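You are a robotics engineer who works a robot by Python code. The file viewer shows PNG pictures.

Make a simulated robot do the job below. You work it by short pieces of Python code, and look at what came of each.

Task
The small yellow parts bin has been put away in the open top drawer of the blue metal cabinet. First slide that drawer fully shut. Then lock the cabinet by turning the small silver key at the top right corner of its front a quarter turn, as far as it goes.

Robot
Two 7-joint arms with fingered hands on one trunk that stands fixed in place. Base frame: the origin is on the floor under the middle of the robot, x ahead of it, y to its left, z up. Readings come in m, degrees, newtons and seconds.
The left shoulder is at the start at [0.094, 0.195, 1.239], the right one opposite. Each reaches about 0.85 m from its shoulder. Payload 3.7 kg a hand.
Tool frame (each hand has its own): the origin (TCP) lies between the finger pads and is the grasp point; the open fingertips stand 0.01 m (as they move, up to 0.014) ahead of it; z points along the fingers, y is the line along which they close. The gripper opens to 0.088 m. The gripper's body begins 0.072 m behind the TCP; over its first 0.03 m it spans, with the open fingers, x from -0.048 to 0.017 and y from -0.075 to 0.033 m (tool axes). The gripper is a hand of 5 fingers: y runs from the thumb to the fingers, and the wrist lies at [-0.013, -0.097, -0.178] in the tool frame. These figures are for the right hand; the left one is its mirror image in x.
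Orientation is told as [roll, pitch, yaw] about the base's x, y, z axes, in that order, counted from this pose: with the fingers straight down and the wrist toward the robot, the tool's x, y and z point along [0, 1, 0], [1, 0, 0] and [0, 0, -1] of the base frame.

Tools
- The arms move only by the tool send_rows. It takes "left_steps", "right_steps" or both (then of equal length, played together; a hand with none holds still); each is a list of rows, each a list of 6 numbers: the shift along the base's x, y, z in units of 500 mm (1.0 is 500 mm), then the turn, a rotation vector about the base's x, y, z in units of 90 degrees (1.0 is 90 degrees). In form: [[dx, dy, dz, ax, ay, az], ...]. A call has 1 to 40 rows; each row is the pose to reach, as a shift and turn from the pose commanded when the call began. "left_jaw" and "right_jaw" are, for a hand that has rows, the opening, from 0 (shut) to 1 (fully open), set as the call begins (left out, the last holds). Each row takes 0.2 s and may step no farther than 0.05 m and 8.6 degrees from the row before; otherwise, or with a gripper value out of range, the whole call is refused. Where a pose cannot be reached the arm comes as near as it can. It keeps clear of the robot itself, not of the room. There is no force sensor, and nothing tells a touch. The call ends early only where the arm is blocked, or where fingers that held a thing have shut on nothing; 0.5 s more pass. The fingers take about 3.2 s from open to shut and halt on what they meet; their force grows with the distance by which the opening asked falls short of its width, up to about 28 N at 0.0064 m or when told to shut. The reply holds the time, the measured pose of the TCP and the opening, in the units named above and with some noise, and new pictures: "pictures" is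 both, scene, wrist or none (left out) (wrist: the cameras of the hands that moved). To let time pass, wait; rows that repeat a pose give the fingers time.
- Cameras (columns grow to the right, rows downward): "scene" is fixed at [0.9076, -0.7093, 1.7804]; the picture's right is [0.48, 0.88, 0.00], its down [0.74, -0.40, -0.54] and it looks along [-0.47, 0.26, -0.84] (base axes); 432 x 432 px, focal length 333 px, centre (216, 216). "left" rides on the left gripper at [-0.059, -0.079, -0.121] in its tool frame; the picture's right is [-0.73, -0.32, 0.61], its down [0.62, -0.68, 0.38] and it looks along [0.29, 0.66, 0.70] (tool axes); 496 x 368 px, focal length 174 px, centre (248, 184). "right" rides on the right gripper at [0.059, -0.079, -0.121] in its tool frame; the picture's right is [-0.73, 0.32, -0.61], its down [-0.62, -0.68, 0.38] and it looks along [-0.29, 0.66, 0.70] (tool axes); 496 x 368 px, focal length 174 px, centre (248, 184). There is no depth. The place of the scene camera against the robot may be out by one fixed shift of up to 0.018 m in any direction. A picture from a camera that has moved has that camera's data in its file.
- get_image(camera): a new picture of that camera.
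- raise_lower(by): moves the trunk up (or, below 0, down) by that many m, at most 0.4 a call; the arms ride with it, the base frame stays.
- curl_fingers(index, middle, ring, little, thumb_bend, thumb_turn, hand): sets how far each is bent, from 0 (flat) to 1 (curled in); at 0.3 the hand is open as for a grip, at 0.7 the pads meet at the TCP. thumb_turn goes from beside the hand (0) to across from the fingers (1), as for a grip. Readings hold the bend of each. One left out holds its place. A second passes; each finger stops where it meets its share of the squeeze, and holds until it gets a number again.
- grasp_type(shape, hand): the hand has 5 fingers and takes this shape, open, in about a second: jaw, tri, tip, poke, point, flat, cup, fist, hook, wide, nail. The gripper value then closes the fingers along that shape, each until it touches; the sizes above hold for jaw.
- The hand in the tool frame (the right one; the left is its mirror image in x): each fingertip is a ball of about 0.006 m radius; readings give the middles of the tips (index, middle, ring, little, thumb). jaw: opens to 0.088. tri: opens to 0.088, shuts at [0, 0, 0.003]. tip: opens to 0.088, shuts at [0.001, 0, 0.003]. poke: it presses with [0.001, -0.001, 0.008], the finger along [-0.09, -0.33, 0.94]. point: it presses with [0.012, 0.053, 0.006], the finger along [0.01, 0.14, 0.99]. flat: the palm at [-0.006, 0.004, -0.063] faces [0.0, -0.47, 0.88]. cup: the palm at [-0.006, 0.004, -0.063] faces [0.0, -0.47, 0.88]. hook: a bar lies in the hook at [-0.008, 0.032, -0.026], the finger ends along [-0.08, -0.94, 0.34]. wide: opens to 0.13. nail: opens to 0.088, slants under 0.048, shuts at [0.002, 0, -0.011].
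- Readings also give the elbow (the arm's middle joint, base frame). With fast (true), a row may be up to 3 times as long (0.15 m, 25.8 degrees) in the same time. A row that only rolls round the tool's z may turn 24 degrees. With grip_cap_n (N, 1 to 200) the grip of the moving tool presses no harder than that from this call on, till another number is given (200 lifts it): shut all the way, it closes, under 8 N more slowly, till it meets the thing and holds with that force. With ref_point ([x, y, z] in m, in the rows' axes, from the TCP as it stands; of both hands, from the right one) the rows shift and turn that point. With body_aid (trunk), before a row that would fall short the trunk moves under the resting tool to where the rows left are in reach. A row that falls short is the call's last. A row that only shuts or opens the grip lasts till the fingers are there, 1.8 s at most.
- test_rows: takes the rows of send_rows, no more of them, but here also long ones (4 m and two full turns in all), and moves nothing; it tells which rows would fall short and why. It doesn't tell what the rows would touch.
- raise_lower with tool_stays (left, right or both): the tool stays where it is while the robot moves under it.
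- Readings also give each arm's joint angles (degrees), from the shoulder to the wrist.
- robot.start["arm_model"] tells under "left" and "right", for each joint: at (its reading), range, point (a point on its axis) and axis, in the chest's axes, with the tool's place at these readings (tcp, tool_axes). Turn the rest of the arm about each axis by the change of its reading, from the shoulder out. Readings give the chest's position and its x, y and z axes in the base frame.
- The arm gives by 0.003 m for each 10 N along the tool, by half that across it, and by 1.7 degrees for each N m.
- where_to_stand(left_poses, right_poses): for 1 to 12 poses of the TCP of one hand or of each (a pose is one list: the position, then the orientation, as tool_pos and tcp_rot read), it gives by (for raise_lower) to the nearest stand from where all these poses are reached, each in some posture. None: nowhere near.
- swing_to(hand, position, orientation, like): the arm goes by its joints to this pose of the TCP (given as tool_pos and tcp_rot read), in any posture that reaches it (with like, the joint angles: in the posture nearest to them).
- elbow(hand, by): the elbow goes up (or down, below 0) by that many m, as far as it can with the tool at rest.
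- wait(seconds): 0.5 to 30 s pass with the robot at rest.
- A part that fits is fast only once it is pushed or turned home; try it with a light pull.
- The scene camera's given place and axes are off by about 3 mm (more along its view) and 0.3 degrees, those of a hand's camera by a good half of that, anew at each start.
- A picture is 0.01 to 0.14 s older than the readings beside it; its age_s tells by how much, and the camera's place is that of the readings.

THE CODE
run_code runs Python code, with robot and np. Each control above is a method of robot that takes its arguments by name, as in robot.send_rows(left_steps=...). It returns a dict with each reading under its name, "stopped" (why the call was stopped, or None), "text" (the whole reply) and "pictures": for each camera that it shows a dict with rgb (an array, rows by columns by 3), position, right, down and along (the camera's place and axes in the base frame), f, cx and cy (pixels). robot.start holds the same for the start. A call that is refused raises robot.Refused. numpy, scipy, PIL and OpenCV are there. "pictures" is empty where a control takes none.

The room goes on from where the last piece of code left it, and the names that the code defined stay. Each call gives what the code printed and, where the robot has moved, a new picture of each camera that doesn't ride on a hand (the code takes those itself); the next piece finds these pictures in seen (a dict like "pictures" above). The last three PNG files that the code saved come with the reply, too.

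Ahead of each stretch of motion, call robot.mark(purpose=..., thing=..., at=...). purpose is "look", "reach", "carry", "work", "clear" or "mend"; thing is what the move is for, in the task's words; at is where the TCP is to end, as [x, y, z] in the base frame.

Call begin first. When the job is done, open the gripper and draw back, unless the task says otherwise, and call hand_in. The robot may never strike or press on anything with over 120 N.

Request:
begin()

```text
The code runs in /workdir/runs/start0.
clock: 0.0
left_tool_pos: [0.5784, -0.0231, 1.159]
left_tcp_rot: [-0.1, 0.0, -0.1]
left_width: 0.0878
left_shape: jaw
left_bend: [0.3, 0.3, 0.3, 0.3, 0.3, 0.97]
left_fingertips: [[-0.0052, 0.0484, 0.002], [0.0088, 0.0501, 0.0031], [0.0232, 0.0498, 0.0003], [0.0363, 0.0485, -0.0168], [0.0002, -0.0504, 0.0007]]
left_joint angles: [81.2, 10.4, -51.4, 102.3, 36.9, -114.3, 60.1]
left_elbow: [0.4136, 0.2302, 1.1606]
right_tool_pos: [0.4059, -0.4298, 1.1717]
right_tcp_rot: [0.0, 0.0, 0.0]
right_width: 0.0878
right_shape: jaw
right_bend: [0.3, 0.3, 0.3, 0.3, 0.3, 0.97]
right_fingertips: [[0.0048, 0.0489, 0.0009], [-0.0092, 0.05, 0.0025], [-0.0237, 0.05, -0.0002], [-0.036, 0.0485, -0.0155], [-0.0003, -0.0496, 0.0009]]
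right_joint angles: [43.4, 126.9, -36.0, 125.7, 107.4, -40.9, 16.0]
right_elbow: [0.0057, -0.4729, 1.4063]
trunk travel left (down, up): [-0.258, 0.158]
chest position: [0.0741, -0.0, 1.2422]
chest axes: [[0.989, -0.0004, -0.1481], [0.0004, 1.0, 0.0], [0.1481, -0.0001, 0.989]]
at 0 s; pictures: scene
```

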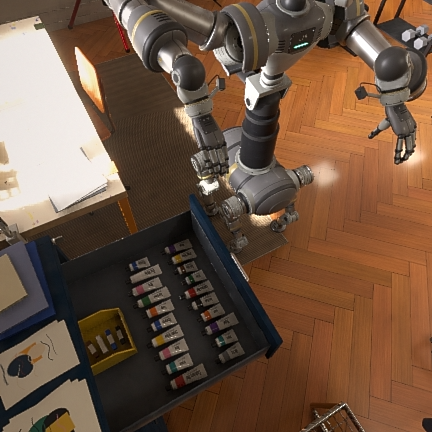

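```python
from PIL import Image
import json
print({k:(v if k not in('pictures',) else list(v)) for k,v in robot.start.items()})
def save(p,name,s=2,box=None):
    im=Image.fromarray(np.asarray(p['rgb']).astype(np.uint8))
    if box: im=im.crop(box)
    im=im.resize((int(im.width*s),int(im.height*s)),Image.LANCZOS); im.save(name)
P={}
for c in ['scene','left','right']:
    r=robot.get_image(camera=c); P[c]=r['pictures'][c]
    print(c,{k:v for k,v in P[c].items() if k!='rgb'})
    save(P[c],c+'0.png',2.5)
```

```text
{'stopped': None, 'text': 'clock: 0.0\nleft_tool_pos: [0.5784, -0.0231, 1.159]\nleft_tcp_rot: [-0.1, 0.0, -0.1]\nleft_width: 0.0878\nleft_shape: jaw\nleft_bend: [0.3, 0.3, 0.3, 0.3, 0.3, 0.97]\nleft_fingertips: [[-0.0052, 0.0484, 0.002], [0.0088, 0.0501, 0.0031], [0.0232, 0.0498, 0.0003], [0.0363, 0.0485, -0.0168], [0.0002, -0.0504, 0.0007]]\nleft_joint angles: [81.2, 10.4, -51.4, 102.3, 36.9, -114.3, 60.1]\nleft_elbow: [0.4136, 0.2302, 1.1606]\nright_tool_pos: [0.4059, -0.4298, 1.1717]\nright_tcp_rot: [0.0, 0.0, 0.0]\nright_width: 0.0878\nright_shape: jaw\nright_bend: [0.3, 0.3, 0.3, 0.3, 0.3, 0.97]\nright_fingertips: [[0.0048, 0.0489, 0.0009], [-0.0092, 0.05, 0.0025], [-0.0237, 0.05, -0.0002], [-0.036, 0.0485, -0.0155], [-0.0003, -0.0496, 0.0009]]\nright_joint angles: [43.4, 126.9, -36.0, 125.7, 107.4, -40.9, 16.0]\nright_elbow: [0.0057, -0.4729, 1.4063]\ntrunk travel left (down, up): [-0.258, 0.158]\nchest position: [0.0741, -0.0, 1.2422]\nchest axes: [[0.989, -0.0004, -0.1481], [0.0004, 1.0, 0.0], [0.1481, -0.0001, 0.989]]', 'clock': 0.0, 'left_tool_pos': [0.5784, -0.0231, 1.159], 'left_tcp_rot': [-0.1, 0.0, -0.1], 'left_width': 0.0878, 'left_shape': 'jaw', 'left_bend': [0.3, 0.3, 0.3, 0.3, 0.3, 0.97], 'left_fingertips': [[-0.0052, 0.0484, 0.002], [0.0088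, 0.0501, 0.0031], [0.0232, 0.0498, 0.0003], [0.0363, 0.0485, -0.0168], [0.0002, -0.0504, 0.0007]], 'left_joint angles': [81.2, 10.4, -51.4, 102.3, 36.9, -114.3, 60.1], 'left_elbow': [0.4136, 0.2302, 1.1606], 'right_tool_pos': [0.4059, -0.4298, 1.1717], 'right_tcp_rot': [0.0, 0.0, 0.0], 'right_width': 0.0878, 'right_shape': 'jaw', 'right_bend': [0.3, 0.3, 0.3, 0.3, 0.3, 0.97], 'right_fingertips': [[0.0048, 0.0489, 0.0009], [-0.0092, 0.05, 0.0025], [-0.0237, 0.05, -0.0002], [-0.036, 0.0485, -0.0155], [-0.0003, -0.0496, 0.0009]], 'right_joint angles': [43.4, 126.9, -36.0, 125.7, 107.4, -40.9, 16.0], 'right_elbow': [0.0057, -0.4729, 1.4063], 'trunk travel left (down, up)': [-0.258, 0.158], 'chest position': [0.0741, -0.0, 1.2422], 'chest axes': [[0.989, -0.0004, -0.1481], [0.0004, 1.0, 0.0], [0.1481, -0.0001, 0.989]], 'pictures': ['scene', 'right', 'left'], 'arm_model': {'left': {'at': [81.18, 10.41, -51.43, 102.25, 36.94, -114.35, 60.11], 'range': [[-66.0, 170.0], [-23.0, 147.0], [-147.0, 147.0], [2.0, 144.0], [-164.0, 164.0], [-115.0, 115.0], [-172.0, 172.0]], 'point': [[0.02, 0.125, 0.0], [0.02, 0.195, 0.0], [0.117, 0.213, -0.0151], [0.3505, 0.2321, -0.0324], [0.3828, 0.1548, 0.0272], [0.3877, -0.0102, 0.1552], [0.427, -0.0102, 0.1167]], 'axis': [[0.0, -1.0, 0.0], [0.1534, 0.0, 0.9882], [-0.9719, -0.1807, 0.1509], [-0.0086, -0.6131, -0.7899], [-0.0236, 0.7899, -0.6128], [-0.6077, -0.4981, -0.6185], [-0.7135, 0.0004, 0.7007]], 'slides': [False, False, False, False, False, False, False], 'tcp': [0.5099, -0.0229, -0.0063], 'tool_axes': [[0.0005, 1.0, 0.0], [0.989, -0.0005, 0.1481], [0.1481, -0.0001, -0.989]]}, 'right': {'at': [43.36, 126.89, -36.02, 125.69, 107.35, -40.85, 15.99], 'range': [[-66.0, 170.0], [-23.0, 147.0], [-147.0, 147.0], [2.0, 144.0], [-164.0, 164.0], [-115.0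, 115.0], [-172.0, 172.0]], 'point': [[0.02, -0.125, 0.0], [0.02, -0.195, 0.0], [-0.0211, -0.2749, 0.0436], [-0.0898, -0.4718, 0.1516], [0.0124, -0.4798, 0.158], [0.2172, -0.4422, 0.141], [0.2565, -0.4422, 0.1025]], 'axis': [[0.0, -1.0, 0.0], [-0.7271, 0.0, -0.6866], [-0.4121, -0.7998, 0.4364], [-0.0165, 0.4855, 0.8741], [0.9803, 0.1799, -0.0814], [0.1927, -0.9614, 0.1964], [0.7134, -0.0001, -0.7007]], 'slides': [False, False, False, False, False, False, False], 'tcp': [0.3394, -0.4296, -0.0205], 'tool_axes': [[0.0003, 1.0, 0.0002], [0.989, -0.0003, 0.1481], [0.1481, 0.0001, -0.989]]}}}
scene {'position': array([ 0.9076, -0.7093,  1.7804]), 'right': array([0.4789, 0.8779, 0.    ]), 'down': array([ 0.7392, -0.4033, -0.5394]), 'along': array([-0.4735,  0.2583, -0.8421]), 'f': 333.2, 'cx': 216.0, 'cy': 216.0, 'age_s': 0.031}
left {'position': array([ 0.4989, -0.0815,  1.2803]), 'right': array([-0.3233, -0.7262, -0.6067]), 'down': array([-0.6808,  0.6239, -0.3838]), 'along': array([ 0.6572,  0.289 , -0.6961]), 'f': 173.5, 'cx': 248.0, 'cy': 184.0, 'age_s': 0.025}
right {'position': array([ 0.3273, -0.3705,  1.2939]), 'right': array([ 0.3219, -0.7278,  0.6056]), 'down': array([-0.6822, -0.6218, -0.3846]), 'along': array([ 0.6564, -0.2895, -0.6966]), 'f': 173.5, 'cx': 248.0, 'cy': 184.0, 'age_s': 0.036}
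at 0 s; pictures: scene0.png, left0.png, right0.png
```

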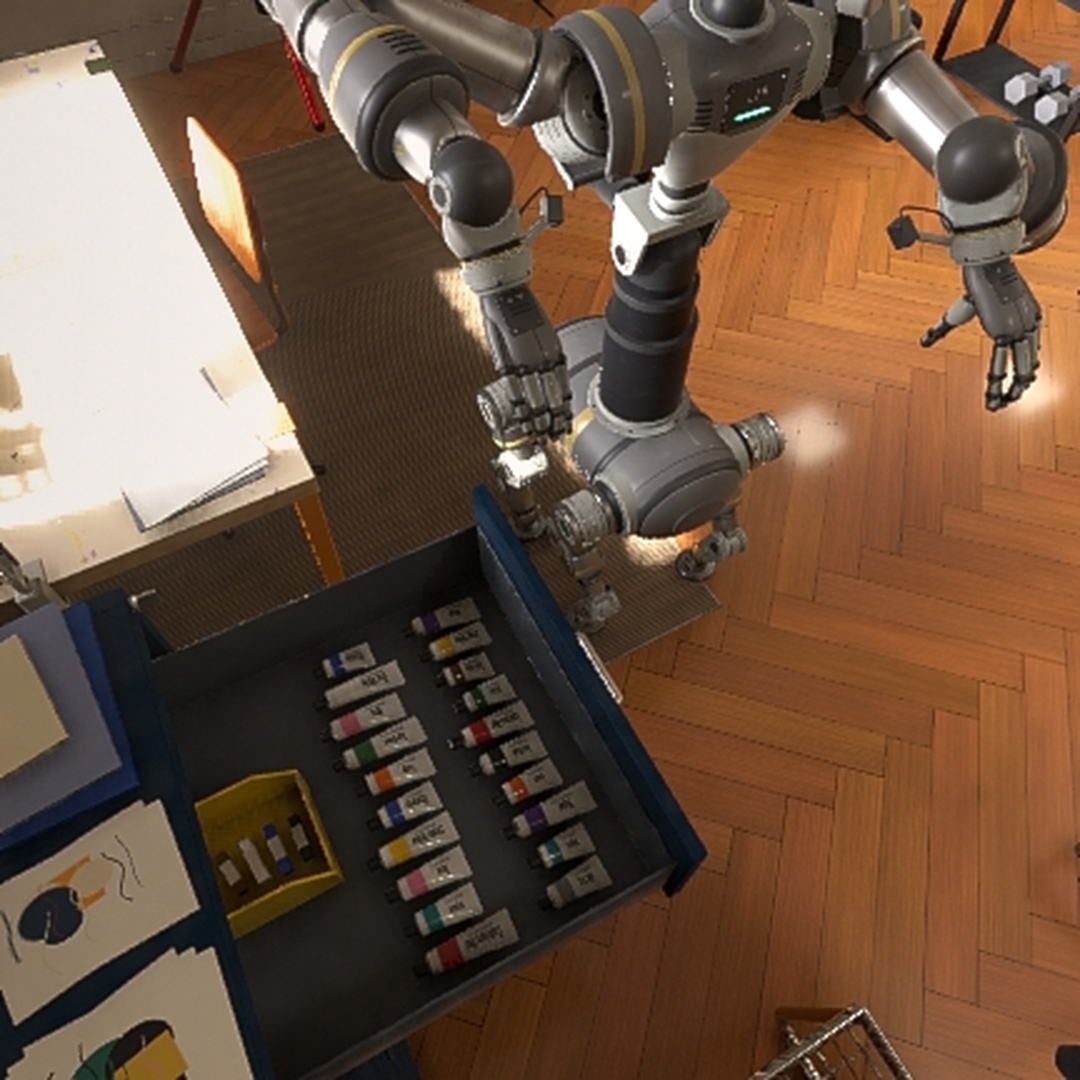

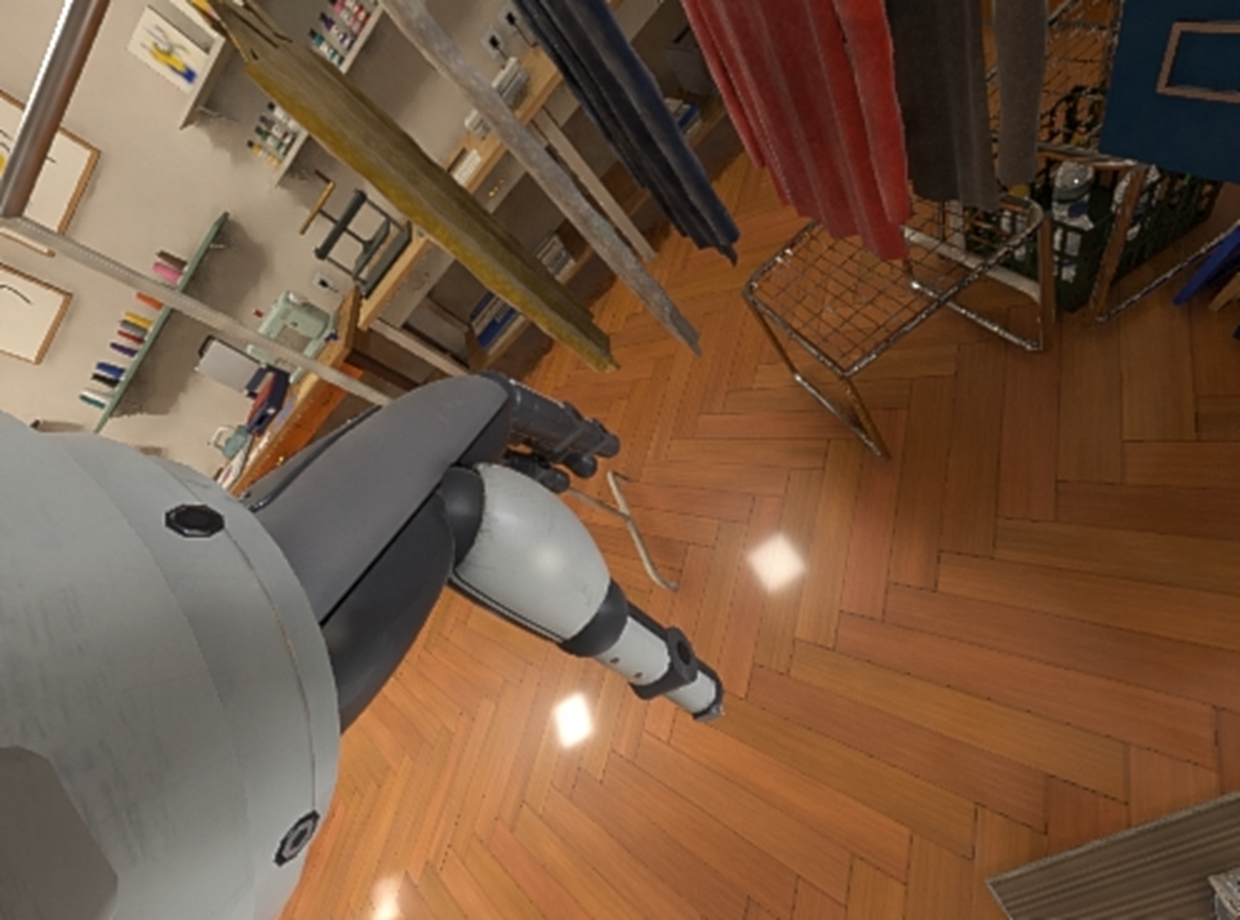

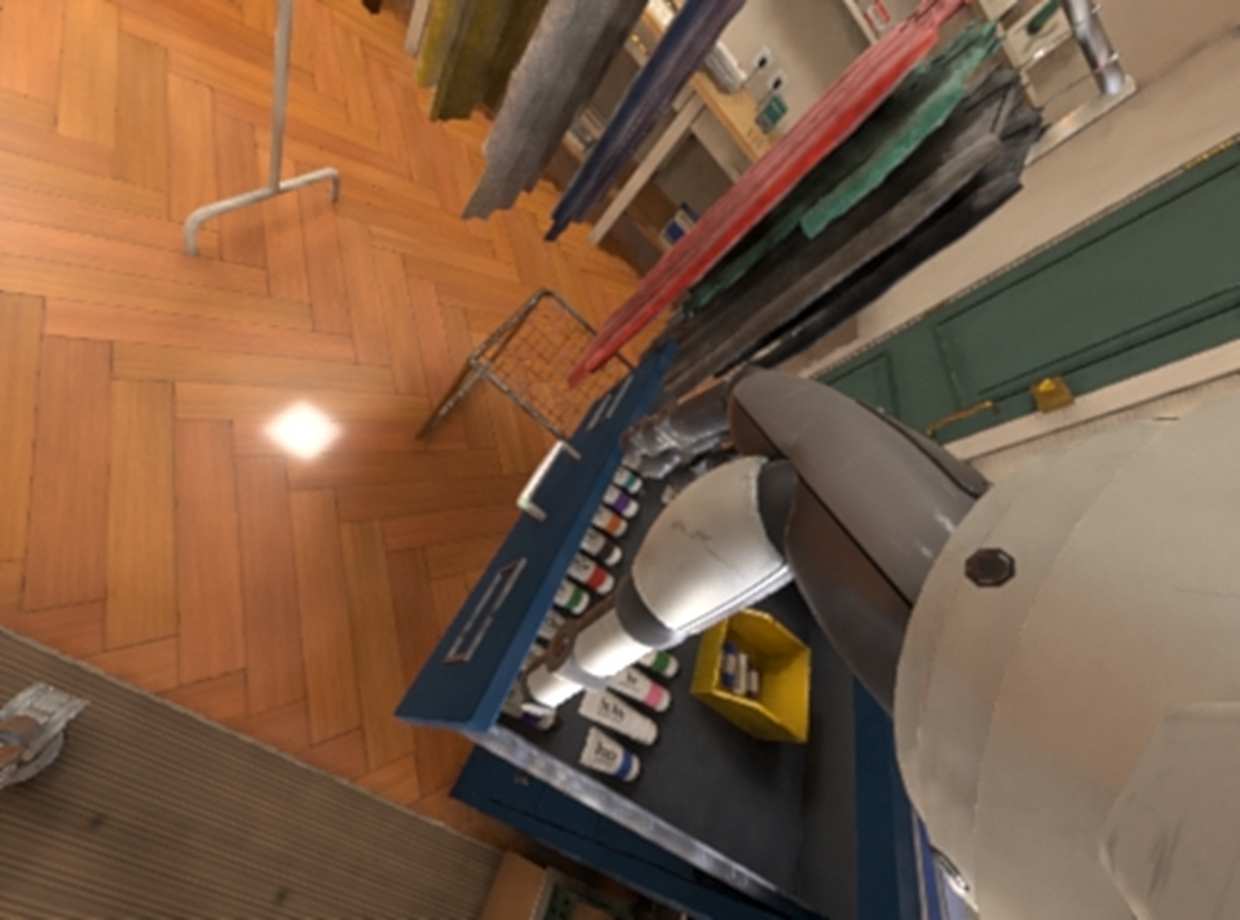

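```python
save(P['scene'],'a.png',10,(30,215,110,295))
save(P['scene'],'b.png',6,(170,180,300,370))
save(P['right'],'c.png',5,(140,120,400,368))
```

```text
at 0 s; pictures: a.png, b.png, c.png
```

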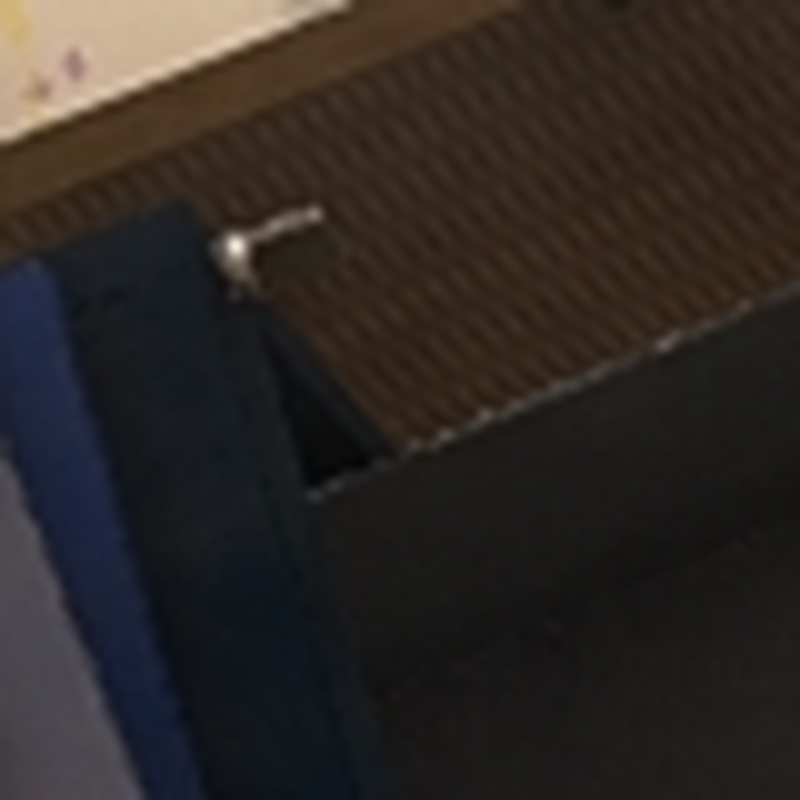

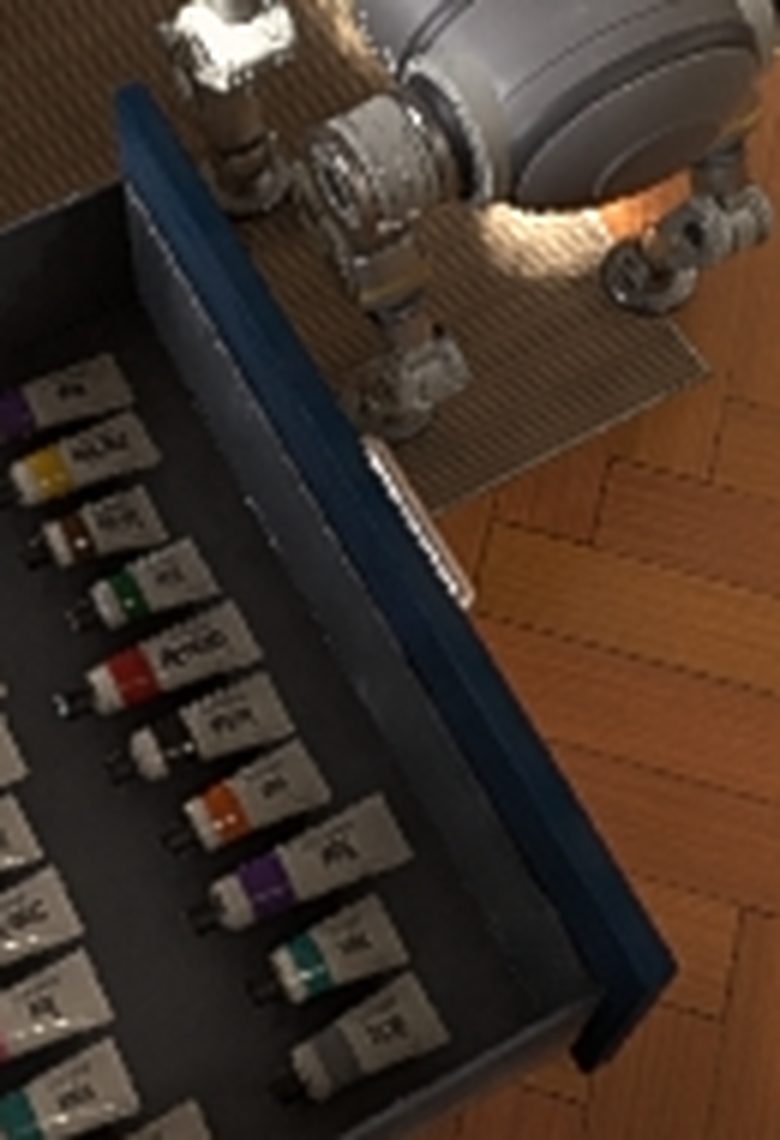

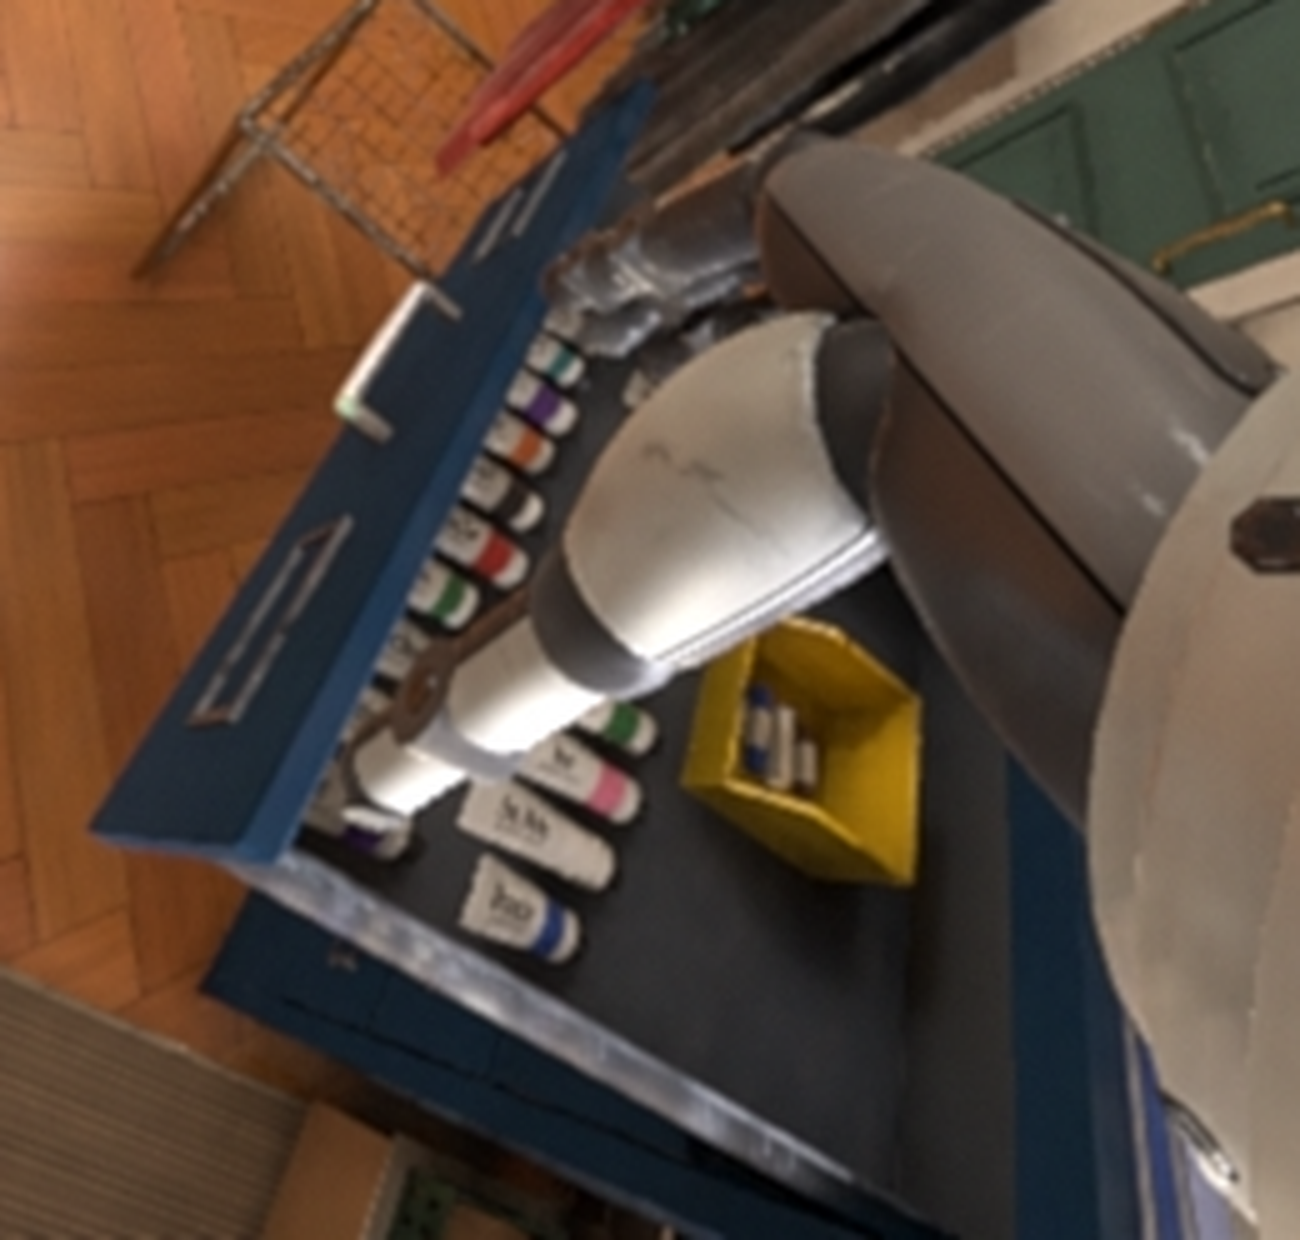

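```python
np.set_printoptions(precision=4,suppress=True)
def ray(p,u,v):
    d=np.array(p['along'])+np.array(p['right'])*(u-p['cx'])/p['f']+np.array(p['down'])*(v-p['cy'])/p['f']
    return np.array(p['position']),d/np.linalg.norm(d)
def tri(*rs):
    A=np.zeros((3,3));b=np.zeros(3)
    for o,d in rs:
        M=np.eye(3)-np.outer(d,d);A+=M;b+=M@o
    x=np.linalg.solve(A,b)
    return x,[float(np.linalg.norm(np.cross(x-o,d)).round(4)) for o,d in rs]
def proj(p,x):
    d=np.array(x)-p['position'];z=d@p['along']
    return np.array([p['cx']+p['f']*(d@p['right'])/z,p['cy']+p['f']*(d@p['down'])/z])
def hit(r,z,ax=2):
    o,d=r;return o+d*(z-o[ax])/d[ax]
S=P['scene'];Rr=P['right'];L=P['left']
sb=lambda u,v:ray(S,170+u/6,180+v/6); rc=lambda u,v:ray(Rr,140+u/5,120+v/5); sa=lambda u,v:ray(S,30+u/10,215+v/10)
s25=lambda u,v:ray(S,u/2.5,v/2.5)
for n,a,b in [('near top out',sb(143,82),rc(240,862)),('near top in',sb(116,92),rc(275,864)),('far top out',sb(678,966),rc(643,80)),('h1',sb(372,440),rc(347,408)),('h2',sb(467,603),rc(420,288)),
 ('blue tube',s25(333,665),rc(550,928)),('pink',s25(347,724),rc(607,793)),('red',sb(128,678),rc(497,555)),('purple',sb(262,885),rc(543,405)),('bin fl near',s25(297,770),rc(722,782))]:
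    print(n,tri(a,b))
print('far bottom', tri(ray(L,1100/2.5,152/2.5),sb(600,1065)), tri(ray(L,1100/2.5,152/2.5),rc(490,205)))
for z in [0.9,0.95,1.0,1.05,1.1]:
    print(z,hit(sa(232,248),z),hit(sa(320,212),z),hit(sa(178,200),z),hit(s25(272,1075),z))
```

```text
near top out (array([ 0.3595, -0.4854,  0.9846]), [0.0002, 0.0002])
near top in (array([ 0.3615, -0.4981,  0.9857]), [0.0026, 0.0026])
far top out (array([ 0.8339, -0.4918,  0.9949]), [0.0044, 0.0044])
h1 (array([ 0.5539, -0.4587,  0.9079]), [0.0042, 0.0042])
h2 (array([ 0.6468, -0.4597,  0.906 ]), [0.0059, 0.0059])
blue tube (array([ 0.4138, -0.7285,  0.8293]), [0.0028, 0.0028])
pink (array([ 0.493 , -0.7417,  0.8304]), [0.002, 0.002])
red (array([ 0.5784, -0.6081,  0.8326]), [0.0038, 0.0038])
purple (array([ 0.6972, -0.5968,  0.8327]), [0.0045, 0.0045])
bin fl near (array([ 0.529 , -0.809 ,  0.8577]), [0.0028, 0.0028])
far bottom (array([ 0.8356, -0.4986,  0.8054]), [0.0033, 0.0033]) (array([ 0.8284, -0.4837,  0.8229]), [0.0022, 0.0022])
0.9 [ 0.2531 -0.9087  0.9   ] [ 0.2534 -0.8823  0.9   ] [ 0.2287 -0.919   0.9   ] [ 0.7944 -0.9191  0.9   ]
0.95 [ 0.2903 -0.8974  0.95  ] [ 0.2906 -0.8725  0.95  ] [ 0.2672 -0.9071  0.95  ] [ 0.8008 -0.9071  0.95  ]
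1.0 [ 0.3274 -0.886   1.    ] [ 0.3277 -0.8627  1.    ] [ 0.3058 -0.8951  1.    ] [ 0.8073 -0.8952  1.    ]
1.05 [ 0.3646 -0.8747  1.05  ] [ 0.3649 -0.8528  1.05  ] [ 0.3444 -0.8832  1.05  ] [ 0.8137 -0.8833  1.05  ]
1.1 [ 0.4018 -0.8634  1.1   ] [ 0.402 -0.843  1.1  ] [ 0.3829 -0.8713  1.1   ] [ 0.8201 -0.8714  1.1   ]
at 0 s; pictures: none, as the robot has not moved
```

```python
for n,q in [('lab',(192,720)),('lab',(236,718)),('lab',(350,520)),('lab',(303,540)),('bot near',(90,828)),('h foot',(385,435)),('h foot',(457,315))]:
    print(n,hit(rc(*q),-0.486,1))
for q in [(1008,800),(1012,1200),(1095,1000),(1098,1220),(1125,1040),(1140,1230),(200,992)]:
    print(q,[hit(rc(*q),y,1) for y in(-0.875,-0.89)])
print('bin top',tri(s25(252,777),rc(815,808)),tri(s25(290,884),rc(835,628)))
print('table',hit(s25(315,480),0.75))
from scipy.spatial.transform import Rotation as Ro, Slerp
R0=np.array([[0,1,0],[1,0,0],[0,0,-1.]]).T
def Rof(rpy): return Ro.from_euler('xyz',rpy,degrees=True).as_matrix()@R0
def rpy(R): return Ro.from_matrix(R@R0.T).as_euler('xyz',degrees=True)
def rot(v): return Ro.from_rotvec(v,degrees=True).as_matrix()
Rk=Rof([-90,0,0])
K=[0.35,-0.86,1.02]
poses=[[0.5,-0.45,0.945,-80,0,0],[0.5,-0.875,0.945,-80,0,0],K+list(rpy(Rk)),K+list(rpy(rot([0,-89,0])@Rk)),K+list(rpy(rot([0,89,0])@Rk))]
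for p in poses: print(p,robot.where_to_stand(right_poses=[p])['text'])
print(robot.where_to_stand(right_poses=poses)['text'])
```

```text
lab [ 0.4137 -0.486   0.8401]
lab [ 0.4106 -0.486   0.9019]
lab [ 0.5083 -0.486   0.9062]
lab [ 0.5112 -0.486   0.8476]
bot near [ 0.3649 -0.486   0.7768]
h foot [ 0.5701 -0.486   0.8853]
h foot [ 0.6635 -0.486   0.8921]
(1008, 800) [array([ 0.5498, -0.875 ,  1.0074]), array([ 0.5564, -0.89  ,  0.9989])]
(1012, 1200) [array([ 0.3808, -0.875 ,  1.0037]), array([ 0.3824, -0.89  ,  0.995 ])]
(1095, 1000) [array([ 0.4603, -0.875 ,  1.046 ]), array([ 0.4643, -0.89  ,  1.0386])]
(1098, 1220) [array([ 0.3833, -0.875 ,  1.04  ]), array([ 0.385 , -0.89  ,  1.0324])]
(1125, 1040) [array([ 0.4469, -0.875 ,  1.0575]), array([ 0.4504, -0.89  ,  1.0505])]
(1140, 1230) [array([ 0.3843, -0.875 ,  1.0561]), array([ 0.386, -0.89 ,  1.049])]
(200, 992) [array([ 0.3291, -0.875 ,  0.0149]), array([ 0.3292, -0.89  , -0.0231])]
bin top (array([ 0.5307, -0.8489,  0.8999]), [0.0027, 0.0027]) (array([ 0.653 , -0.8481,  0.9019]), [0.0038, 0.0038])
table [ 0.066  -0.6449  0.75  ]
[0.5, -0.45, 0.945, -80, 0, 0] by: 0.0
[0.5, -0.875, 0.945, -80, 0, 0] by: -0.2
[0.35, -0.86, 1.02, np.float64(-89.99999999999999), np.float64(0.0), np.float64(0.0)] by: -0.1
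[0.35, -0.86, 1.02, np.float64(-90.0), np.float64(-89.00000000000001), np.float64(6.3611093629270335e-15)] by: -0.2
[0.35, -0.86, 1.02, np.float64(-90.0), np.float64(89.00000000000001), np.float64(-6.3611093629270335e-15)] by: -0.2
by: -0.1
at 0 s; pictures: scene
```

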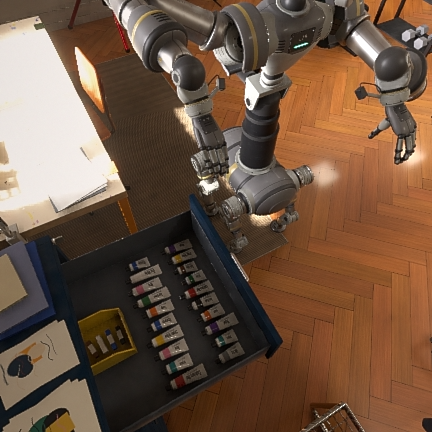

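```python
from scipy.optimize import least_squares
AM=robot.start['arm_model']['right']
def fk(q,cp,cax):
    R=np.eye(3);t=np.zeros(3);pts=[]
    for i in range(7):
        p=np.array(AM['point'][i]);a=np.array(AM['axis'][i]);a=a/np.linalg.norm(a)
        pts.append(R@p+t)
        Ri=rot(a*(q[i]-AM['at'][i])); t=t+R@(p-Ri@p); R=R@Ri
    C=np.array(cax).T
    return C@(R@np.array(AM['tcp'])+t)+cp, C@R@np.array(AM['tool_axes']).T,[C@p+cp for p in pts]
rg=np.array(AM['range'])
def ik(p,R,q0,cp,cax,w=1e-4):
    q0=np.clip(q0,rg[:,0]+1,rg[:,1]-1)
    def f(q):
        a,B,_=fk(q,cp,cax); return np.r_[(a-p)*5,Ro.from_matrix(B@R.T).as_rotvec(),w*(q-q0)]
    s=least_squares(f,q0,bounds=(rg[:,0],rg[:,1])); return s.x,np.linalg.norm(s.fun[:6])
cp0=np.array(robot.start['chest position']);cax=robot.start['chest axes']
for dz in [-0.12]:
    cp=cp0+[0,0,dz]; q=np.array(AM['at'])
    seq=[([0.43,-0.41,1.0],Rof([-40,0,0])),([0.48,-0.44,0.945],Rof([-80,0,0])),([0.48,-0.6,0.945],Rof([-80,0,0])),([0.48,-0.75,0.945],Rof([-80,0,0])),([0.48,-0.875,0.945],Rof([-80,0,0])),([0.35,-0.8,1.02],Rk),(K,Rk)]
    for p,R in seq:
        q,e=ik(np.array(p),R,q,cp,cax); pts=fk(q,cp,cax)[2]; print(p,q.round(),round(e,4),pts[3],pts[5],np.linalg.norm(pts[5]-pts[1]).round(3))
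    for sg in(-1,1):
        qq=q
        for a in(30,60,95):
            qq,e=ik(np.array(K),rot([0,sg*a,0])@Rk,qq,cp,cax);pts=fk(qq,cp,cax)[2];print(sg*a,qq.round(),round(e,4),pts[3],pts[5],np.linalg.norm(pts[5]-pts[1]).round(3))
```

```text
[0.43, -0.41, 1.0] [  9. 119.  -8. 142.  47. -72.  56.] 0.0001 [ 0.1226 -0.4887  1.2761] [ 0.3331 -0.3054  1.1444] 0.265
[0.48, -0.44, 0.945] [ -43.  142.    6.  130.   26. -100.   74.] 0.0001 [ 0.32   -0.3954  1.2618] [ 0.3831 -0.2671  0.9884] 0.326
[0.48, -0.6, 0.945] [-32. 135. -18. 115.  10. -76.  77.] 0.0 [ 0.265  -0.4371  1.2733] [ 0.3831 -0.4271  0.9883] 0.393
[0.48, -0.75, 0.945] [-33. 126. -26.  90.  -3. -54.  83.] 0.0 [ 0.2371 -0.472   1.2392] [ 0.3831 -0.577   0.9884] 0.497
[0.48, -0.875, 0.945] [-53. 118. -14.  54. -16. -32.  97.] 0.0001 [ 0.2374 -0.4935  1.1631] [ 0.3831 -0.702   0.9884] 0.598
[0.35, -0.8, 1.02] [-26. 135. -58.  98. -16. -66. 106.] 0.0001 [ 0.2286 -0.4501  1.2877] [ 0.2531 -0.6221  1.0327] 0.464
[0.35, -0.86, 1.02] [-28. 128. -57.  83. -20. -58. 111.] 0.0 [ 0.2176 -0.4731  1.257 ] [ 0.2531 -0.6821  1.0327] 0.52
-30 [-23. 117. -49.  79. -18. -73. 119.] 0.0 [ 0.177  -0.5027  1.2196] [ 0.2598 -0.6821  0.9825] 0.532
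-60 [-18. 103. -35.  72. -21. -84. 126.] 0.0 [ 0.1421 -0.523   1.1613] [ 0.2906 -0.6821  0.9425] 0.554
-95 [  8.  82. -26.  61. -37. -88. 133.] 0.0001 [ 0.12   -0.5228  1.0598] [ 0.3458 -0.6821  0.9224] 0.583
30 [-36. 137. -62.  83. -27. -39. 107.] 0.0 [ 0.2629 -0.4402  1.2707] [ 0.2724 -0.6821  1.0794] 0.52
60 [-39. 142. -62.  78. -42. -16. 103.] 0.0 [ 0.2855 -0.4214  1.2731] [ 0.3125 -0.6821  1.1102] 0.534
95 [-40. 141. -53.  69. -49.  16.  79.] 0.0001 [ 0.2879 -0.425   1.2644] [ 0.3711 -0.6821  1.1154] 0.561
at 0 s; pictures: none, as the robot has not moved
```

```python
robot.mark(purpose="reach",thing="open top drawer",at=[0.406,-0.43,1.052])
r=robot.raise_lower(by=-0.12); print(r['text'])
cur=[np.array(r['right_tool_pos']),Rof(r['right_tcp_rot'])]
from scipy.interpolate import CubicSpline
def mkrows(poses,base=None):
    p0,Rb=base or cur
    return [list(map(float,np.r_[(p-p0)/0.5,Ro.from_matrix(R@Rb.T).as_rotvec(degrees=True)/90])) for p,R in poses]
def bez(pts,t):
    pts=[np.array(p,float) for p in pts]
    while len(pts)>1: pts=[a*(1-t)+b*t for a,b in zip(pts,pts[1:])]
    return pts[0]
def seg(pts,Ra,Rb,n,ease=True):
    sl=Slerp([0,1],Ro.from_matrix([Ra,Rb]));out=[]
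    for i in range(1,n+1):
        t=i/n
        if ease: t=0.5*t+0.5*(3*t*t-2*t**3)
        out.append((bez(pts,t),sl(min(t,1)).as_matrix()))
    return out
Rp=Rof([-80,0,0])
A=seg([cur[0],[0.45,-0.40,1.02],[0.48,-0.41,0.95],[0.48,-0.45,0.945]],cur[1],Rp,16)
B=seg([A[-1][0],[0.48,-0.88,0.945]],Rp,Rp,20)
print(robot.test_rows(right_steps=mkrows(A+B))['text'])
P1={c:robot.get_image(camera=c)['pictures'][c] for c in['scene','right','left']}
save(P1['right'],'a.png',2.5);save(P1['left'],'b.png',2.5)
```

```text
clock: 2.0
left_tool_pos: [0.5751, -0.0246, 1.0431]
left_tcp_rot: [0.1, -0.3, 0.0]
left_width: 0.0878
left_shape: jaw
left_bend: [0.3, 0.3, 0.3, 0.3, 0.3, 0.97]
left_fingertips: [[-0.0052, 0.0484, 0.002], [0.0088, 0.0501, 0.0031], [0.0232, 0.0498, 0.0003], [0.0363, 0.0485, -0.0168], [0.0002, -0.0504, 0.0007]]
left_joint angles: [114.9, 17.9, -65.8, 120.8, 58.2, -115.4, 86.9]
left_elbow: [0.5185, 0.2717, 1.1039]
right_tool_pos: [0.4043, -0.43, 1.0529]
right_tcp_rot: [0.0, -0.1, -0.1]
right_width: 0.0878
right_shape: jaw
right_bend: [0.3, 0.3, 0.3, 0.3, 0.3, 0.97]
right_fingertips: [[0.0048, 0.0489, 0.0009], [-0.0092, 0.05, 0.0025], [-0.0237, 0.05, -0.0002], [-0.036, 0.0485, -0.0155], [-0.0003, -0.0496, 0.0009]]
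right_joint angles: [87.1, 139.4, -52.7, 135.8, 114.8, -46.1, 3.8]
right_elbow: [0.0015, -0.4316, 1.2558]
trunk travel left (down, up): [-0.138, 0.278]
chest position: [0.1738, -0.0009, 1.1237]
chest axes: [[0.8751, 0.0, -0.4839], [0.0, 1.0, 0.0], [0.4839, 0.0, 0.8751]]
right hand would fall short: row 4, 5, 6, 7, 8, 9, 10, 11, 12, 13, 14, 15, 16, 17, 18, 19, 20, 21, 22, 23 (row 4: joint 4 at its end (1 is at the shoulder); short by 0.006 m and 3.0 degrees; another posture of the arm reaches the last pose; with body_aid the robot looks for a place from which the rows are in reach)
right fingertips at the last pose, as now bent (base frame): [[0.532, -0.881, 0.938], [0.533, -0.884, 0.952], [0.533, -0.884, 0.966], [0.531, -0.87, 0.982], [0.433, -0.881, 0.944]]
at 2 s; pictures: scene, a.png, b.png
```

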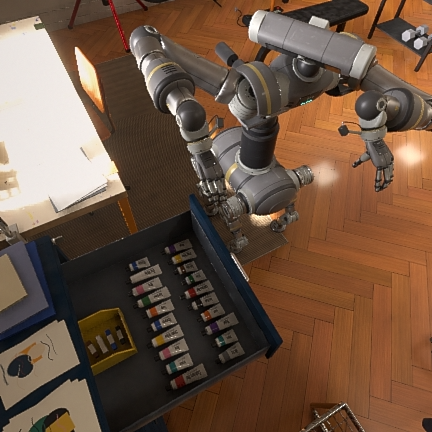

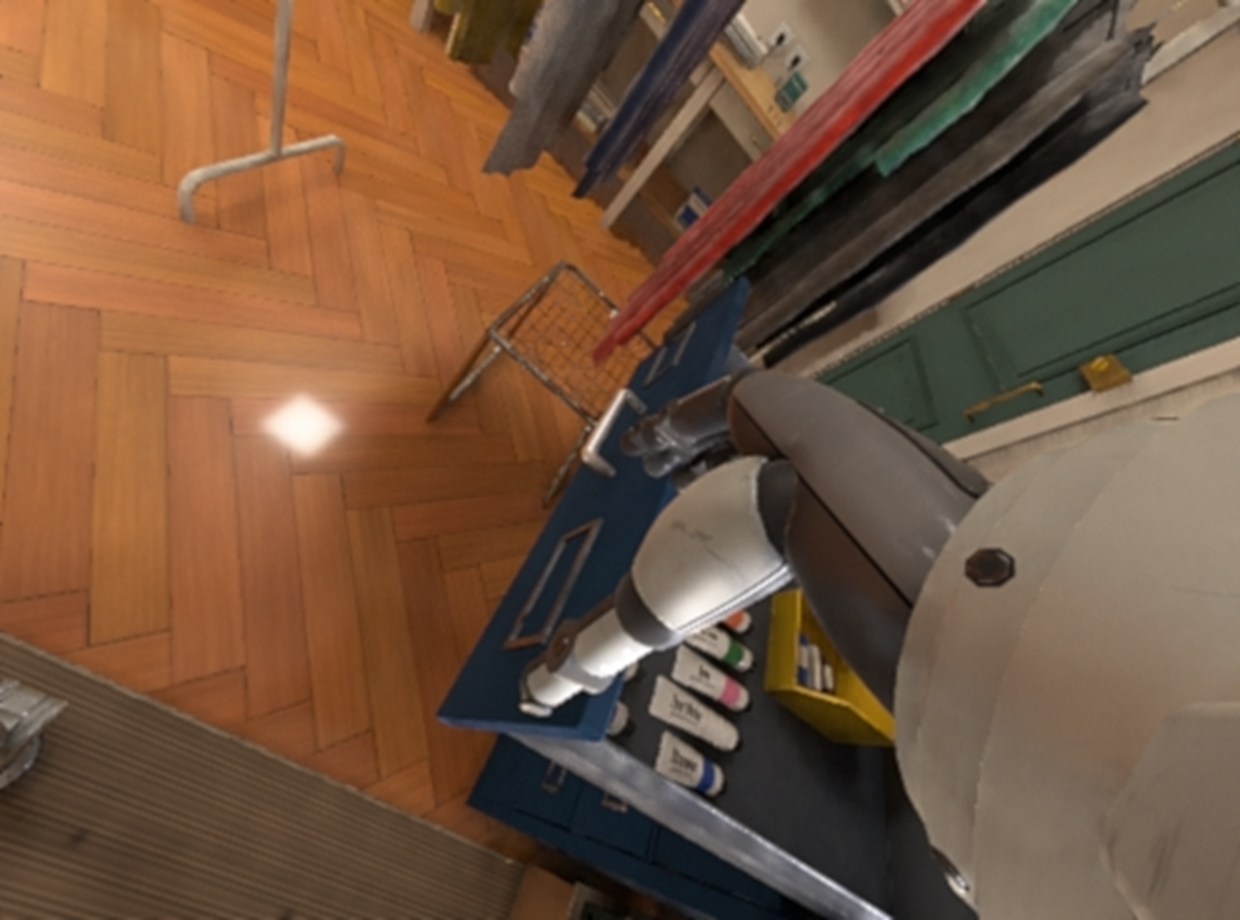

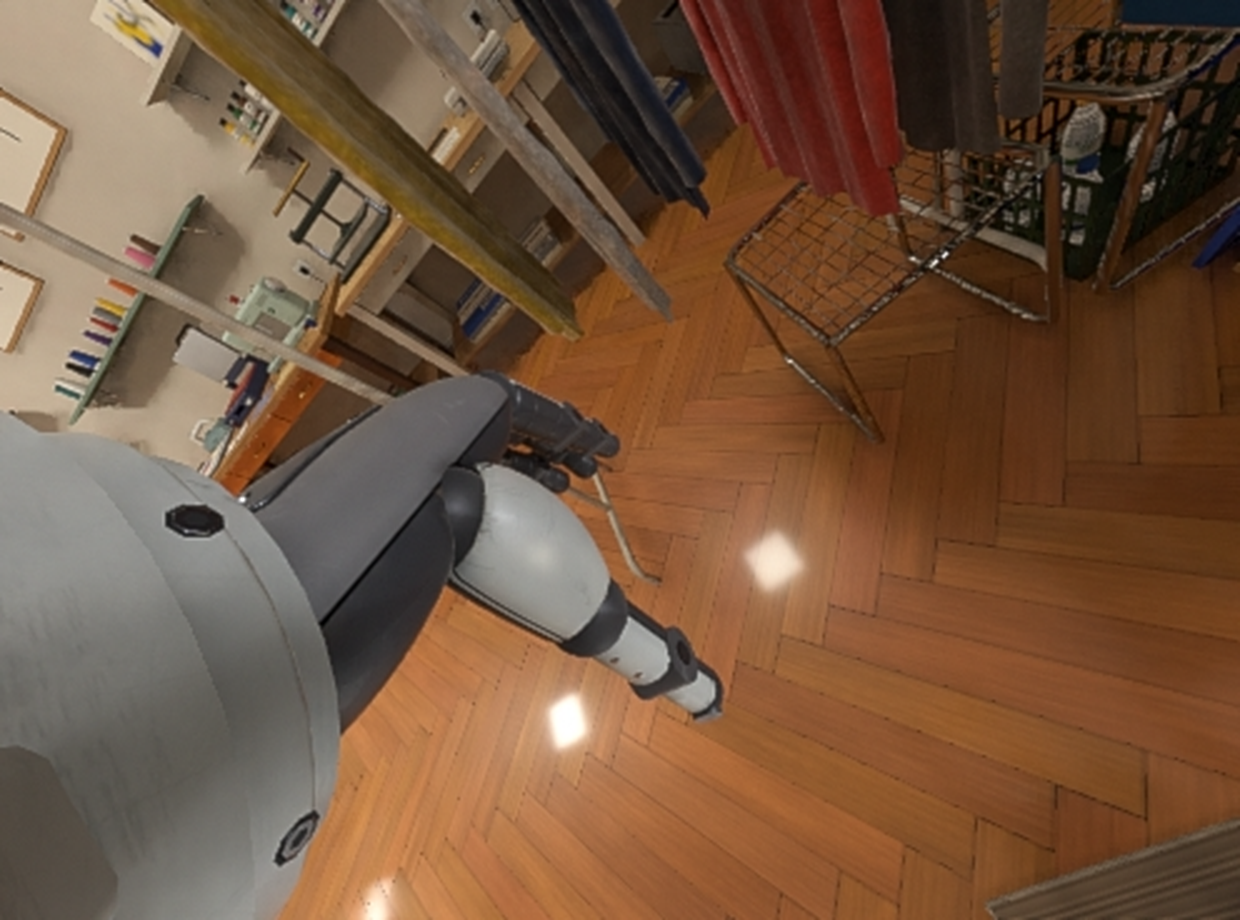

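```python
R1=P1['right']; r1=lambda u,v:ray(R1,u/2.5,v/2.5)
print('near top out',tri(rc(240,862),r1(578,738)),'in',tri(rc(275,864),r1(603,740)),'bot',tri(rc(90,828),r1(438,716)))
print('h1',tri(rc(347,408),r1(589,457)),'h2',tri(rc(420,288),r1(625,394)),'lab',tri(rc(350,520),r1(600,520)),tri(rc(236,718),r1(546,642)))
cp=np.array(r['chest position']);cax=r['chest axes']
for xx,rl in [(0.56,-80),(0.59,-80),(0.59,-70)]:
    Rp=Rof([rl,0,0])
    A=seg([cur[0],[0.53,-0.42,1.04],[xx,-0.39,0.96],[xx,-0.445,0.95]],cur[1],Rp,16)
    B=seg([A[-1][0],[xx,-0.88,0.95]],Rp,Rp,20)
    print(xx,rl,robot.test_rows(right_steps=mkrows(A+B))['text'])
    q=np.array(r['right_joint angles'])
    for i,(p,R) in enumerate(A+B):
        q,e=ik(p,R,q,cp,cax)
        if i%4==3: pts=fk(q,cp,cax)[2]; print(p,q.round(),round(e,4),pts[3],np.linalg.norm(pts[5]-pts[1]).round(3))
```

```text
near top out (array([ 0.3589, -0.4799,  0.9988]), [0.0011, 0.0011]) in (array([ 0.3618, -0.4882,  1.0041]), [0.001, 0.001]) bot (array([ 0.3617, -0.474 ,  0.8293]), [0.0007, 0.0007])
h1 (array([ 0.5487, -0.4518,  0.9204]), [0.0005, 0.0005]) h2 (array([ 0.6369, -0.4519,  0.9213]), [0.0008, 0.0008]) lab (array([ 0.4932, -0.4753,  0.9395]), [0.0009, 0.0009]) (array([ 0.4015, -0.4722,  0.9471]), [0.0007, 0.0007])
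0.56 -80 every row is in reach
right fingertips at the last pose, as now bent (base frame): [[0.612, -0.881, 0.943], [0.613, -0.884, 0.957], [0.613, -0.884, 0.971], [0.611, -0.87, 0.987], [0.513, -0.881, 0.949]]
[ 0.4696 -0.4223  1.0379] [ 67. 131. -37. 139.  83. -46.  33.] 0.0 [ 0.0832 -0.4585  1.2902] 0.279
[ 0.5293 -0.4131  1.0004] [ 30. 119.  -8. 142.  48. -71.  55.] 0.0 [ 0.2174 -0.4877  1.2748] 0.268
[ 0.5557 -0.4211  0.9636] [ -6. 132.   7. 139.  31. -90.  69.] 0.0 [ 0.3448 -0.4407  1.2819] 0.283
[ 0.56  -0.445  0.95 ] [ -19.  139.    5.  134.   24. -102.   72.] 0.0 [ 0.3992 -0.4126  1.2606] 0.307
[ 0.56   -0.5111  0.95  ] [-12. 135.  -8. 129.  16. -91.  71.] 0.0 [ 0.3652 -0.4351  1.2695] 0.33
[ 0.56   -0.6086  0.95  ] [ -5. 131. -22. 118.   6. -76.  73.] 0.0 [ 0.3324 -0.4542  1.2723] 0.382
[ 0.56   -0.7164  0.95  ] [ -4. 126. -30. 100.  -2. -60.  78.] 0.0 [ 0.313  -0.4739  1.2538] 0.457
[ 0.56   -0.8139  0.95  ] [ -9. 118. -27.  78. -11. -44.  83.] 0.0 [ 0.302  -0.4953  1.2127] 0.535
[ 0.56 -0.88  0.95] [-23. 112. -14.  57. -20. -31.  90.] 0.0 [ 0.3035 -0.5065  1.1652] 0.591
0.59 -80 every row is in reach
right fingertips at the last pose, as now bent (base frame): [[0.642, -0.881, 0.943], [0.643, -0.884, 0.957], [0.643, -0.884, 0.971], [0.641, -0.87, 0.987], [0.543, -0.881, 0.949]]
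[ 0.4728 -0.4223  1.0379] [ 67. 131. -36. 139.  82. -46.  33.] 0.0 [ 0.0867 -0.4601  1.2898] 0.281
[ 0.5443 -0.4131  1.0004] [ 25. 121.  -4. 139.  49. -70.  56.] 0.0 [ 0.2322 -0.4813  1.2828] 0.281
[ 0.5825 -0.4211  0.9636] [ -8. 136.   8. 133.  33. -86.  70.] 0.0 [ 0.3615 -0.4248  1.2881] 0.309
[ 0.59  -0.445  0.95 ] [-20. 143.   6. 128.  27. -97.  72.] 0.0 [ 0.4132 -0.395   1.2649] 0.334
[ 0.59   -0.5111  0.95  ] [-15. 138.  -4. 124.  19. -88.  71.] 0.0 [ 0.383  -0.4212  1.2694] 0.355
[ 0.59   -0.6086  0.95  ] [-10. 132. -17. 113.  10. -74.  72.] 0.0 [ 0.35   -0.4473  1.2665] 0.404
[ 0.59   -0.7164  0.95  ] [ -9. 126. -23.  95.   1. -57.  75.] 0.0 [ 0.3292 -0.4709  1.2445] 0.476
[ 0.59   -0.8139  0.95  ] [-17. 119. -19.  73.  -7. -41.  80.] 0.0 [ 0.3212 -0.4912  1.2013] 0.551
[ 0.59 -0.88  0.95] [-34. 116.  -6.  50. -16. -28.  91.] 0.0 [ 0.33   -0.4977  1.1508] 0.606
0.59 -70 every row is in reach
right fingertips at the last pose, as now bent (base frame): [[0.642, -0.88, 0.943], [0.643, -0.886, 0.956], [0.643, -0.888, 0.97], [0.641, -0.877, 0.988], [0.543, -0.88, 0.948]]
[ 0.4728 -0.4223  1.0379] [ 67. 131. -37. 138.  85. -45.  31.] 0.0 [ 0.0846 -0.4599  1.2889] 0.286
[ 0.5443 -0.4131  1.0004] [ 30. 119.  -7. 138.  53. -66.  54.] 0.0 [ 0.2173 -0.4882  1.2739] 0.288
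[ 0.5825 -0.4211  0.9636] [ -3. 131.   7. 133.  36. -80.  67.] 0.0 [ 0.3326 -0.4451  1.286 ] 0.309
[ 0.59  -0.445  0.95 ] [-14. 137.   6. 130.  28. -89.  70.] 0.0 [ 0.3795 -0.4211  1.2738] 0.327
[ 0.59   -0.5111  0.95  ] [ -7. 132.  -5. 125.  21. -79.  68.] 0.0 [ 0.3437 -0.4464  1.2743] 0.35
[ 0.59   -0.6086  0.95  ] [  0. 127. -18. 113.  12. -64.  67.] 0.0 [ 0.3084 -0.4678  1.2689] 0.402
[ 0.59   -0.7164  0.95  ] [  2. 121. -24.  95.   5. -46.  68.] 0.0 [ 0.2901 -0.4869  1.2453] 0.477
[ 0.59   -0.8139  0.95  ] [ -7. 114. -17.  72.  -1. -29.  69.] 0.0 [ 0.2882 -0.5038  1.2004] 0.554
[ 0.59 -0.88  0.95] [-29. 110.   4.  48. -11. -14.  77.] 0.0 [ 0.3056 -0.5078  1.1501] 0.609
at 2 s; pictures: scene
```

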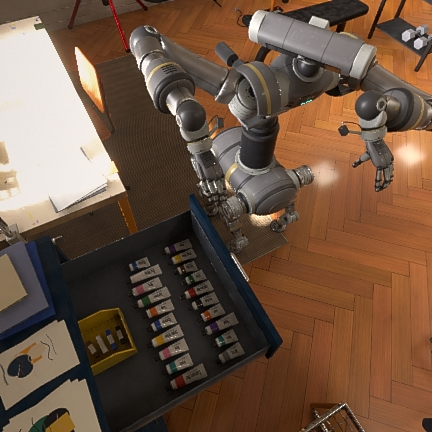

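```python
def go(poses,**k):
    global cur,r
    r=robot.send_rows(right_steps=mkrows(poses),**k)
    if r['stopped'] is None: cur=[np.array(poses[-1][0]),poses[-1][1]]
    else: cur=[np.array(r['right_tool_pos']),Rof(r['right_tcp_rot'])]
    print('\n'.join(l for l in r['text'].split('\n') if not l.startswith('left_')));print('stopped',r['stopped'],'cmd',poses[-1][0],rpy(poses[-1][1]))
def pics(): return {c:robot.get_image(camera=c)['pictures'][c] for c in['scene','right']}
Rp=Rof([-80,0,0])
A=seg([cur[0],[0.53,-0.42,1.04],[0.56,-0.39,0.97],[0.56,-0.445,0.958]],cur[1],Rp,16)
print(robot.test_rows(right_steps=mkrows(A))['text'])
robot.mark(purpose="reach",thing="open top drawer",at=[0.56,-0.445,0.958])
go(A,right_jaw=0.05)
P2=pics();save(P2['right'],'a.png',2.5);save(P2['scene'],'b.png',5,(150,130,330,370))
```

```text
every row is in reach
right fingertips at the last pose, as now bent (base frame): [[0.612, -0.446, 0.951], [0.613, -0.449, 0.965], [0.613, -0.449, 0.979], [0.611, -0.435, 0.995], [0.513, -0.446, 0.957]]
clock: 5.9
right_tool_pos: [0.5615, -0.4434, 0.9575]
right_tcp_rot: [-79.9, 0.1, 0.1]
right_width: 0.0036
right_shape: jaw
right_bend: [0.68, 0.68, 0.67, 0.68, 0.68, 1.0]
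right_fingertips: [[0.0055, 0.008, 0.0029], [-0.0081, 0.0079, 0.0042], [-0.0226, 0.0093, -0.0001], [-0.0357, 0.0102, -0.01], [0.0003, -0.009, 0.003]]
right_joint angles: [-17.8, 135.5, 6.4, 134.2, 22.6, -102.3, 67.6]
right_elbow: [0.3895, -0.4261, 1.2581]
right joints allow a turn about the tool's z of: [20.0, -160.0]
trunk travel left (down, up): [-0.138, 0.278]
chest position: [0.1744, 0.0006, 1.123]
chest axes: [[0.8752, -0.0001, -0.4838], [0.0, 1.0, -0.0002], [0.4838, 0.0002, 0.8752]]
stopped None cmd [ 0.56  -0.445  0.958] [-80.   0.  -0.]
at 6 s; pictures: scene, a.png, b.png
```

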